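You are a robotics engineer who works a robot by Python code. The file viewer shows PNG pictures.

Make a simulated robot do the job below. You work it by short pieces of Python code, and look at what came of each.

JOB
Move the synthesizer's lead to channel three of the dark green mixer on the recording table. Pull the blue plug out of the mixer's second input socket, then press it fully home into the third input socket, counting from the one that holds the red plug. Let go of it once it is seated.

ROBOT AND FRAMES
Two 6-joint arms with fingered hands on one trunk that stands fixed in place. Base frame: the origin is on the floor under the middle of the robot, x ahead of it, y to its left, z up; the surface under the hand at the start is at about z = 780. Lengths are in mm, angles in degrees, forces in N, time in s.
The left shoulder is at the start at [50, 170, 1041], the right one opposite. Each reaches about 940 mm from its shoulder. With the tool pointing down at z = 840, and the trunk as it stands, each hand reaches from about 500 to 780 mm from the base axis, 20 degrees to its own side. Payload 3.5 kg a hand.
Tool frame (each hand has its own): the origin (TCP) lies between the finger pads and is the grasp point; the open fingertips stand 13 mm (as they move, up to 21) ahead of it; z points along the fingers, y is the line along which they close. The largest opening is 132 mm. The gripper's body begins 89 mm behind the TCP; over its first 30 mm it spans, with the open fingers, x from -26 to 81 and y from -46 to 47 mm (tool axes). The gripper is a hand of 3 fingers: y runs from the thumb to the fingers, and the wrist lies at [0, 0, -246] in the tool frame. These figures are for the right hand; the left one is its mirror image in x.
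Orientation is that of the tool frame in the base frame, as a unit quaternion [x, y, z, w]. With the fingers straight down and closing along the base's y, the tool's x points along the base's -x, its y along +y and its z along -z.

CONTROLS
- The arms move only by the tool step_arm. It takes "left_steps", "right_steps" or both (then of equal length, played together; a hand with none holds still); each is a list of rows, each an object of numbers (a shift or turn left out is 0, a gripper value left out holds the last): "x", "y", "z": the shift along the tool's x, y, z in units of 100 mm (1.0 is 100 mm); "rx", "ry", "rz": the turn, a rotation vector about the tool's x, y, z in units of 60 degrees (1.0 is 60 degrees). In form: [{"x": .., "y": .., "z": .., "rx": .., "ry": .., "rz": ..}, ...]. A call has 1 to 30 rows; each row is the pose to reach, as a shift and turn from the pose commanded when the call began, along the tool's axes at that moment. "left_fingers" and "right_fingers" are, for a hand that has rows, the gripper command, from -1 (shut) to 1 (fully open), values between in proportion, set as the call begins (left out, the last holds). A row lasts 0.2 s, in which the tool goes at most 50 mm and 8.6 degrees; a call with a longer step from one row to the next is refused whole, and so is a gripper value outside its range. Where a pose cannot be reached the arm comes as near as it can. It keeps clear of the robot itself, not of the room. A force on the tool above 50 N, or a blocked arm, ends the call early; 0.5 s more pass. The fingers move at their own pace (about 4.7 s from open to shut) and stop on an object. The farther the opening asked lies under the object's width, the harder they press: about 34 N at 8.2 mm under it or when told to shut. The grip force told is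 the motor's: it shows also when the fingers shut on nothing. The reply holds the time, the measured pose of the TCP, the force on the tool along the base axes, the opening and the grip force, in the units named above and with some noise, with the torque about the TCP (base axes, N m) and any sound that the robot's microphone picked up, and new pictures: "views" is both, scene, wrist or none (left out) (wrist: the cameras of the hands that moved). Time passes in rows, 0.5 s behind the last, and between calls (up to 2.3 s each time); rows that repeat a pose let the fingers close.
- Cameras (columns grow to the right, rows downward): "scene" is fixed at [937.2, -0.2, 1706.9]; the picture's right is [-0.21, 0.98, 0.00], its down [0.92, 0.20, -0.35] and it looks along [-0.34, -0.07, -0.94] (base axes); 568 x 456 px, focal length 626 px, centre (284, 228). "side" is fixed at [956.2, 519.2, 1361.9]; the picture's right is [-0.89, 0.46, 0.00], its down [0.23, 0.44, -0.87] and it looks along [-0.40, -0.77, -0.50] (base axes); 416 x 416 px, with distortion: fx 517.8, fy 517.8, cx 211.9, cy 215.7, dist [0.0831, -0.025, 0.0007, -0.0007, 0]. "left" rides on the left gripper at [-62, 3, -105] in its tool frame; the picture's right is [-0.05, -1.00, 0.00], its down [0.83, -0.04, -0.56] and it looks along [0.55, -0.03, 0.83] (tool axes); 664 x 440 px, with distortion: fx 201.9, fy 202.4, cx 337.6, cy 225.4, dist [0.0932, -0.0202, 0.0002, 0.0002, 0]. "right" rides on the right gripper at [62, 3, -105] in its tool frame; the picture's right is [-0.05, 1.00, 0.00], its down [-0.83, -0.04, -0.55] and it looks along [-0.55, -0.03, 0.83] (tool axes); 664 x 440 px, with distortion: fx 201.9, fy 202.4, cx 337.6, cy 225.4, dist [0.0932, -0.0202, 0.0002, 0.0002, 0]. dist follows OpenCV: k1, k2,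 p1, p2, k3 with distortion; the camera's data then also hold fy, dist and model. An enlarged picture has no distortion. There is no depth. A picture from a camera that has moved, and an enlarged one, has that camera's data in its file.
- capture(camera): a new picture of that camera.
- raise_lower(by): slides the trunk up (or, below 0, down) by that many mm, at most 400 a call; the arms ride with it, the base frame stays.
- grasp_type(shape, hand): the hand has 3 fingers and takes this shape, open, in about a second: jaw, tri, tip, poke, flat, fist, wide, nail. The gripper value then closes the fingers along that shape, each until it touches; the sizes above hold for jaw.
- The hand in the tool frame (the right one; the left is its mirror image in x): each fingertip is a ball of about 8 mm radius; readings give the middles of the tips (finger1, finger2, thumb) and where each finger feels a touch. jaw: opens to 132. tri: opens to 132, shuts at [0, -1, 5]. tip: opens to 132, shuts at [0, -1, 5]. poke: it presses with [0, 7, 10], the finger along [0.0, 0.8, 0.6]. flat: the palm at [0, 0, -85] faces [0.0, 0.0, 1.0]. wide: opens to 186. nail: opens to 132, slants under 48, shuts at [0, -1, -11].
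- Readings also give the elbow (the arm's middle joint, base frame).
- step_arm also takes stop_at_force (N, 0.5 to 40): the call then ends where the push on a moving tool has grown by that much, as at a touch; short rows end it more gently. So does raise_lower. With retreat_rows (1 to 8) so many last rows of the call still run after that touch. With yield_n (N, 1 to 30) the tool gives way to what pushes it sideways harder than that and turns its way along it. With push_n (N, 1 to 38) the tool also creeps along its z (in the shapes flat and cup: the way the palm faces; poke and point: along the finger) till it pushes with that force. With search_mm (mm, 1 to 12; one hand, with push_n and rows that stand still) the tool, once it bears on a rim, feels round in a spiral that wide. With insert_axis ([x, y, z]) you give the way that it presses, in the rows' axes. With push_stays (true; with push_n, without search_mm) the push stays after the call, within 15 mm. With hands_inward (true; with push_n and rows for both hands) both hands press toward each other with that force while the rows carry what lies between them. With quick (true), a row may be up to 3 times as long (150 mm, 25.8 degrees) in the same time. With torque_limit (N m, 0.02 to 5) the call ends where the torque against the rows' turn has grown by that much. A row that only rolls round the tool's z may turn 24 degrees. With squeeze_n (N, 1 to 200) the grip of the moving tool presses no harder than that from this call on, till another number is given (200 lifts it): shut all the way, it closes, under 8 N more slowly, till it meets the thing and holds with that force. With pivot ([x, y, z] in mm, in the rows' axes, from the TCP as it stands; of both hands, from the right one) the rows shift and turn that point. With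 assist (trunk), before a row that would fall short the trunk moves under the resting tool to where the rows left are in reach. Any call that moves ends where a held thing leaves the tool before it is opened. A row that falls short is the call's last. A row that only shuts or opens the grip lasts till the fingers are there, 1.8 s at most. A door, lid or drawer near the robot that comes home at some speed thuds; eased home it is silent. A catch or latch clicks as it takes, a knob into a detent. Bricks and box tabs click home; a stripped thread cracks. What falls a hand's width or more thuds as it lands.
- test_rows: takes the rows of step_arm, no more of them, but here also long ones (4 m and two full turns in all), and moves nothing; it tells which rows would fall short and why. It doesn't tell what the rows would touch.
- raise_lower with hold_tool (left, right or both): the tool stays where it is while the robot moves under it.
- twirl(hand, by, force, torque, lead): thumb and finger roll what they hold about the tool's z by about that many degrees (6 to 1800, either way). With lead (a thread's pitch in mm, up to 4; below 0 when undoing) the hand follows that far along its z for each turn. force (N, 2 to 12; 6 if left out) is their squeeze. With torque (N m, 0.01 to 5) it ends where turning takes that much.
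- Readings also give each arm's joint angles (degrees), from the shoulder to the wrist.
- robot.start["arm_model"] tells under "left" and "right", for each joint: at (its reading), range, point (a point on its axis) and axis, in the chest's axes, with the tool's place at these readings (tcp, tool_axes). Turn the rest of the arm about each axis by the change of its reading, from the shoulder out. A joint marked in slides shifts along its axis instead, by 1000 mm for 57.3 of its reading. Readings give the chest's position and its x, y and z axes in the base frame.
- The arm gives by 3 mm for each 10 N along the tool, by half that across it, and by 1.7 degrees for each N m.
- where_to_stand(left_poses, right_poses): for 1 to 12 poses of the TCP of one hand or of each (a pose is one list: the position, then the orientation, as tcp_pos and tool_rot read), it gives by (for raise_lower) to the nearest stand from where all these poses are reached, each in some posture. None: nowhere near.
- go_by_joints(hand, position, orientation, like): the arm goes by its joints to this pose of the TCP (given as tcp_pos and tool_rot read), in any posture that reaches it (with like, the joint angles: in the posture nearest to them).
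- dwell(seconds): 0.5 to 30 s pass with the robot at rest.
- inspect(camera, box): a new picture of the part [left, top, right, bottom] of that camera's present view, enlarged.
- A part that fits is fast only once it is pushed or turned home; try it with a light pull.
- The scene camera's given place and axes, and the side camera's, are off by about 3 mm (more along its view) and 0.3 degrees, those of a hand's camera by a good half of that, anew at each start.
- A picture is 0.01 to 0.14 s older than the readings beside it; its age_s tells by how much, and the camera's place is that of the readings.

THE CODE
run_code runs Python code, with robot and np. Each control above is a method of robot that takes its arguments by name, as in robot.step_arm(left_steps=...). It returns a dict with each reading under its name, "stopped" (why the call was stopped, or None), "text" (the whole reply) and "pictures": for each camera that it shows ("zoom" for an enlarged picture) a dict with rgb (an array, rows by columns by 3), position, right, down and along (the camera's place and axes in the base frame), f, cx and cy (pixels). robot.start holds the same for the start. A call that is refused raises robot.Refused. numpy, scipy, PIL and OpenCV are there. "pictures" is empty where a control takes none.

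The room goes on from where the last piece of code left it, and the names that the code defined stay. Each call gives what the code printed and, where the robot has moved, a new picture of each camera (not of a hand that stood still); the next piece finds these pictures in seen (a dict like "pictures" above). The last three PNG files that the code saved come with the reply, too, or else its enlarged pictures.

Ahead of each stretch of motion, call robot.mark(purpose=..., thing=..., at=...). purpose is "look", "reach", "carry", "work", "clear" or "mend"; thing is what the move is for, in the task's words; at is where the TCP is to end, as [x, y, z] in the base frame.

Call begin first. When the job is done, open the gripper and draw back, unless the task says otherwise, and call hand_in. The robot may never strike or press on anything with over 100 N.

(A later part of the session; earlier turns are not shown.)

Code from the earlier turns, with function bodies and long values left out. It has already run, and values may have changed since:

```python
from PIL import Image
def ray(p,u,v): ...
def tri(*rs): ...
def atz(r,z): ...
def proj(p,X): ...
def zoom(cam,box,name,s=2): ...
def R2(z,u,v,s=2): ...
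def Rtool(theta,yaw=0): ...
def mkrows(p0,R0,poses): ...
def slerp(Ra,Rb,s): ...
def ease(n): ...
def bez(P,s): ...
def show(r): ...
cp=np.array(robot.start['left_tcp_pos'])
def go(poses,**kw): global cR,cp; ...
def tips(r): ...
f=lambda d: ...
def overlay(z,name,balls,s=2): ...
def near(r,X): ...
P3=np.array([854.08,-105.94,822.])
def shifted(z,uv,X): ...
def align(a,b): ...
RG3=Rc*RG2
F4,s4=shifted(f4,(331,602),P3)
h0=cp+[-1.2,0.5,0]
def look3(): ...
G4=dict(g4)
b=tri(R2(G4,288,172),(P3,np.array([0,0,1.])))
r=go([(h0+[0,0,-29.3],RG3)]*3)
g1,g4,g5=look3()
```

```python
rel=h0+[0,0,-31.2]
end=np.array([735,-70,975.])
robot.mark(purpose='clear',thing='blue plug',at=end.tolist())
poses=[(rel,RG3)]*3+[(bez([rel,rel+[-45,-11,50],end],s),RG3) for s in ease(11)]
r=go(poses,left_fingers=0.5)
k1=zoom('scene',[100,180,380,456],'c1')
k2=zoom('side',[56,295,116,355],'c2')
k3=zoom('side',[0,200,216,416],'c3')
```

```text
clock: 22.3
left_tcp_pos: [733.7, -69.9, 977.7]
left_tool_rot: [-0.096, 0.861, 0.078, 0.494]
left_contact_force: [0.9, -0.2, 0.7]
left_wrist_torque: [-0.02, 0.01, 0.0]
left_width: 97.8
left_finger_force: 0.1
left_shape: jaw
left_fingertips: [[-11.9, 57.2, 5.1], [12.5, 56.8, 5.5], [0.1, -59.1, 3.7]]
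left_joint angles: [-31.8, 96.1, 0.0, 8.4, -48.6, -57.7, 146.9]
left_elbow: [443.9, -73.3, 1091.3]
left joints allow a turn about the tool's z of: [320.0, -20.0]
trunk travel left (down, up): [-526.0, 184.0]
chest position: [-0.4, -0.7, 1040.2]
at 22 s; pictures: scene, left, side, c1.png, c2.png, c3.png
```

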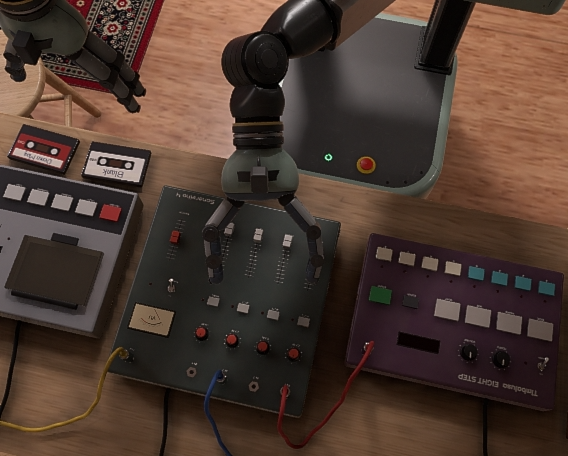

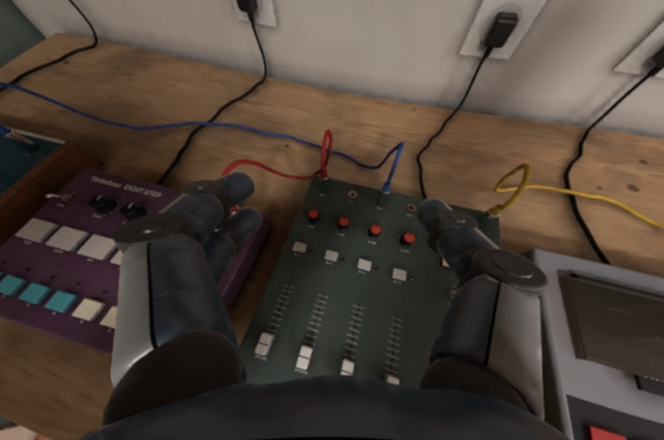

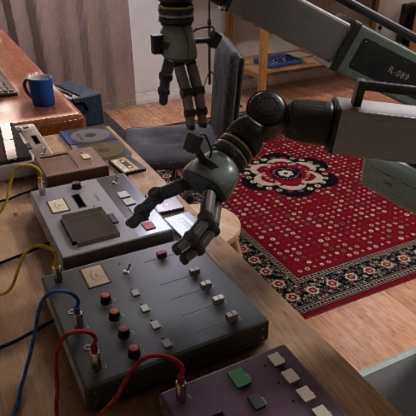

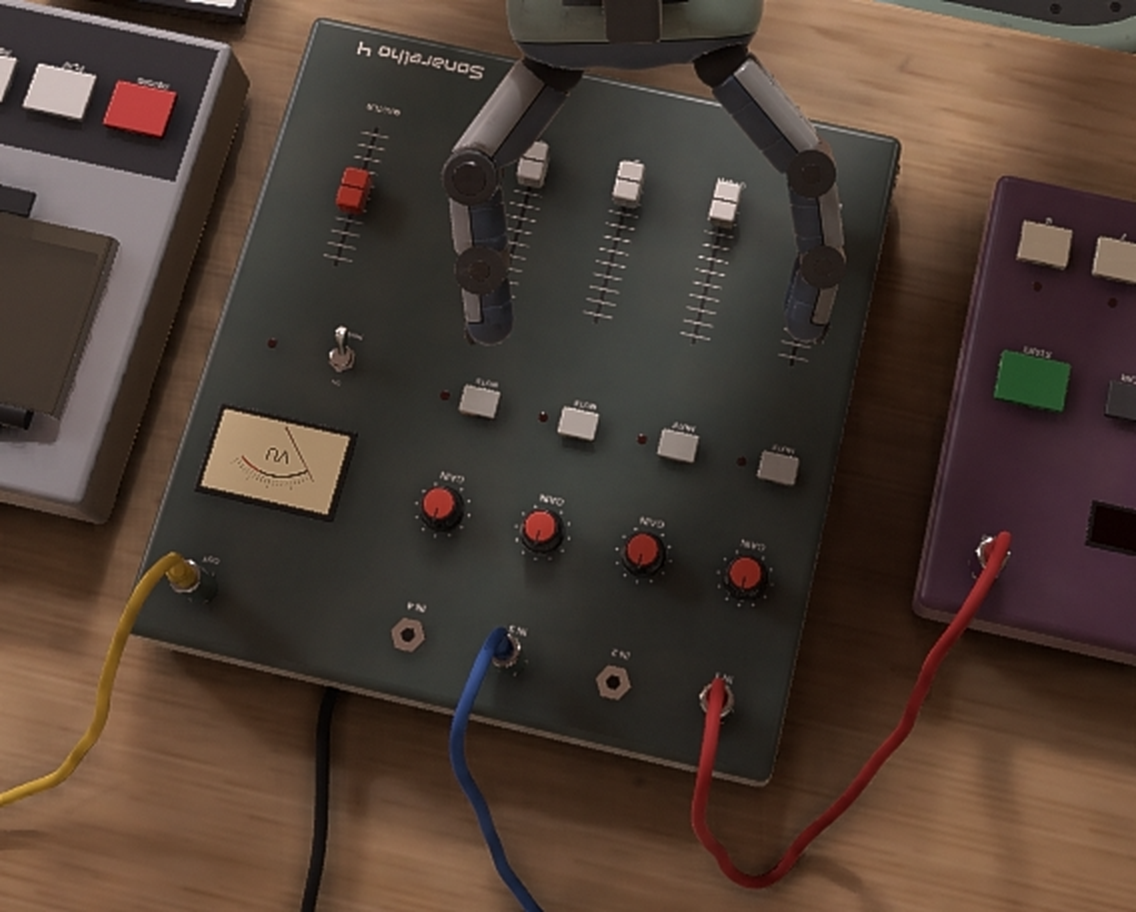

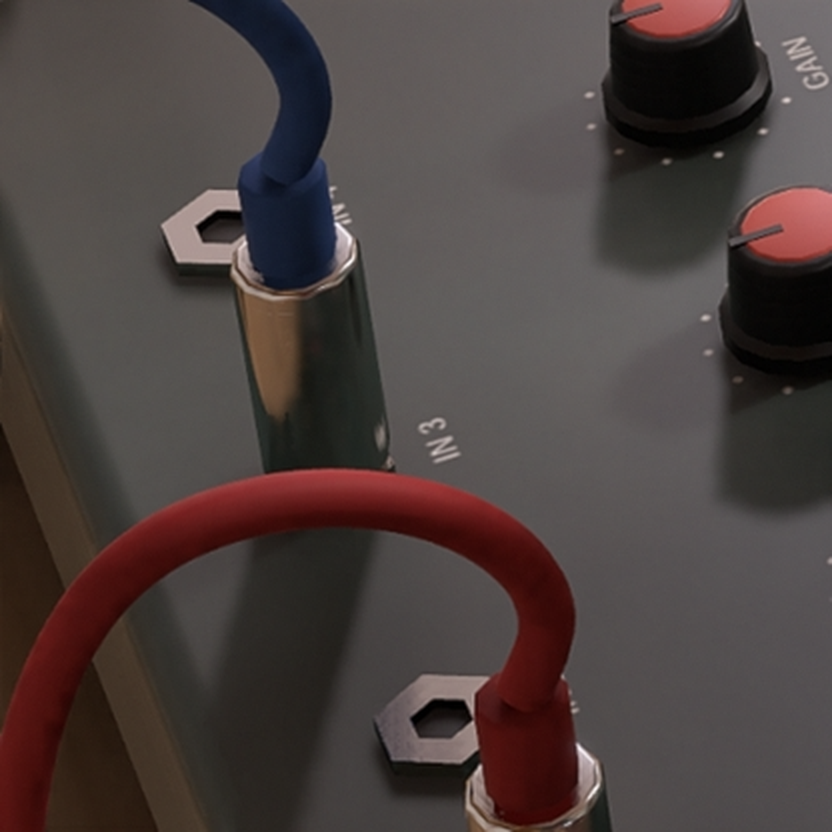

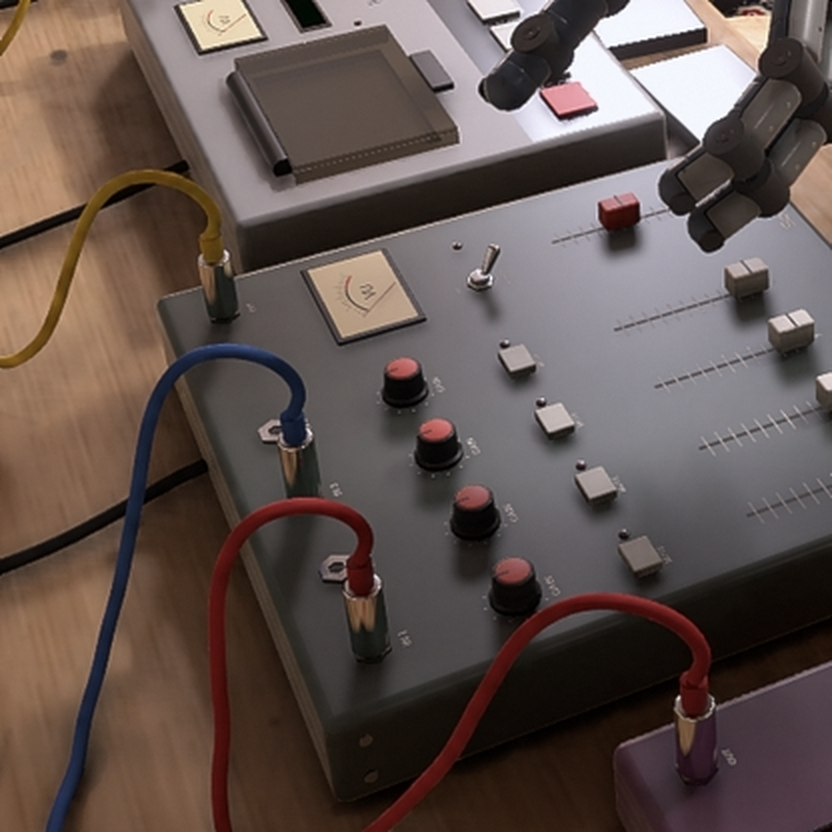

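Request:
hand_in()

```text
Handed in.
```

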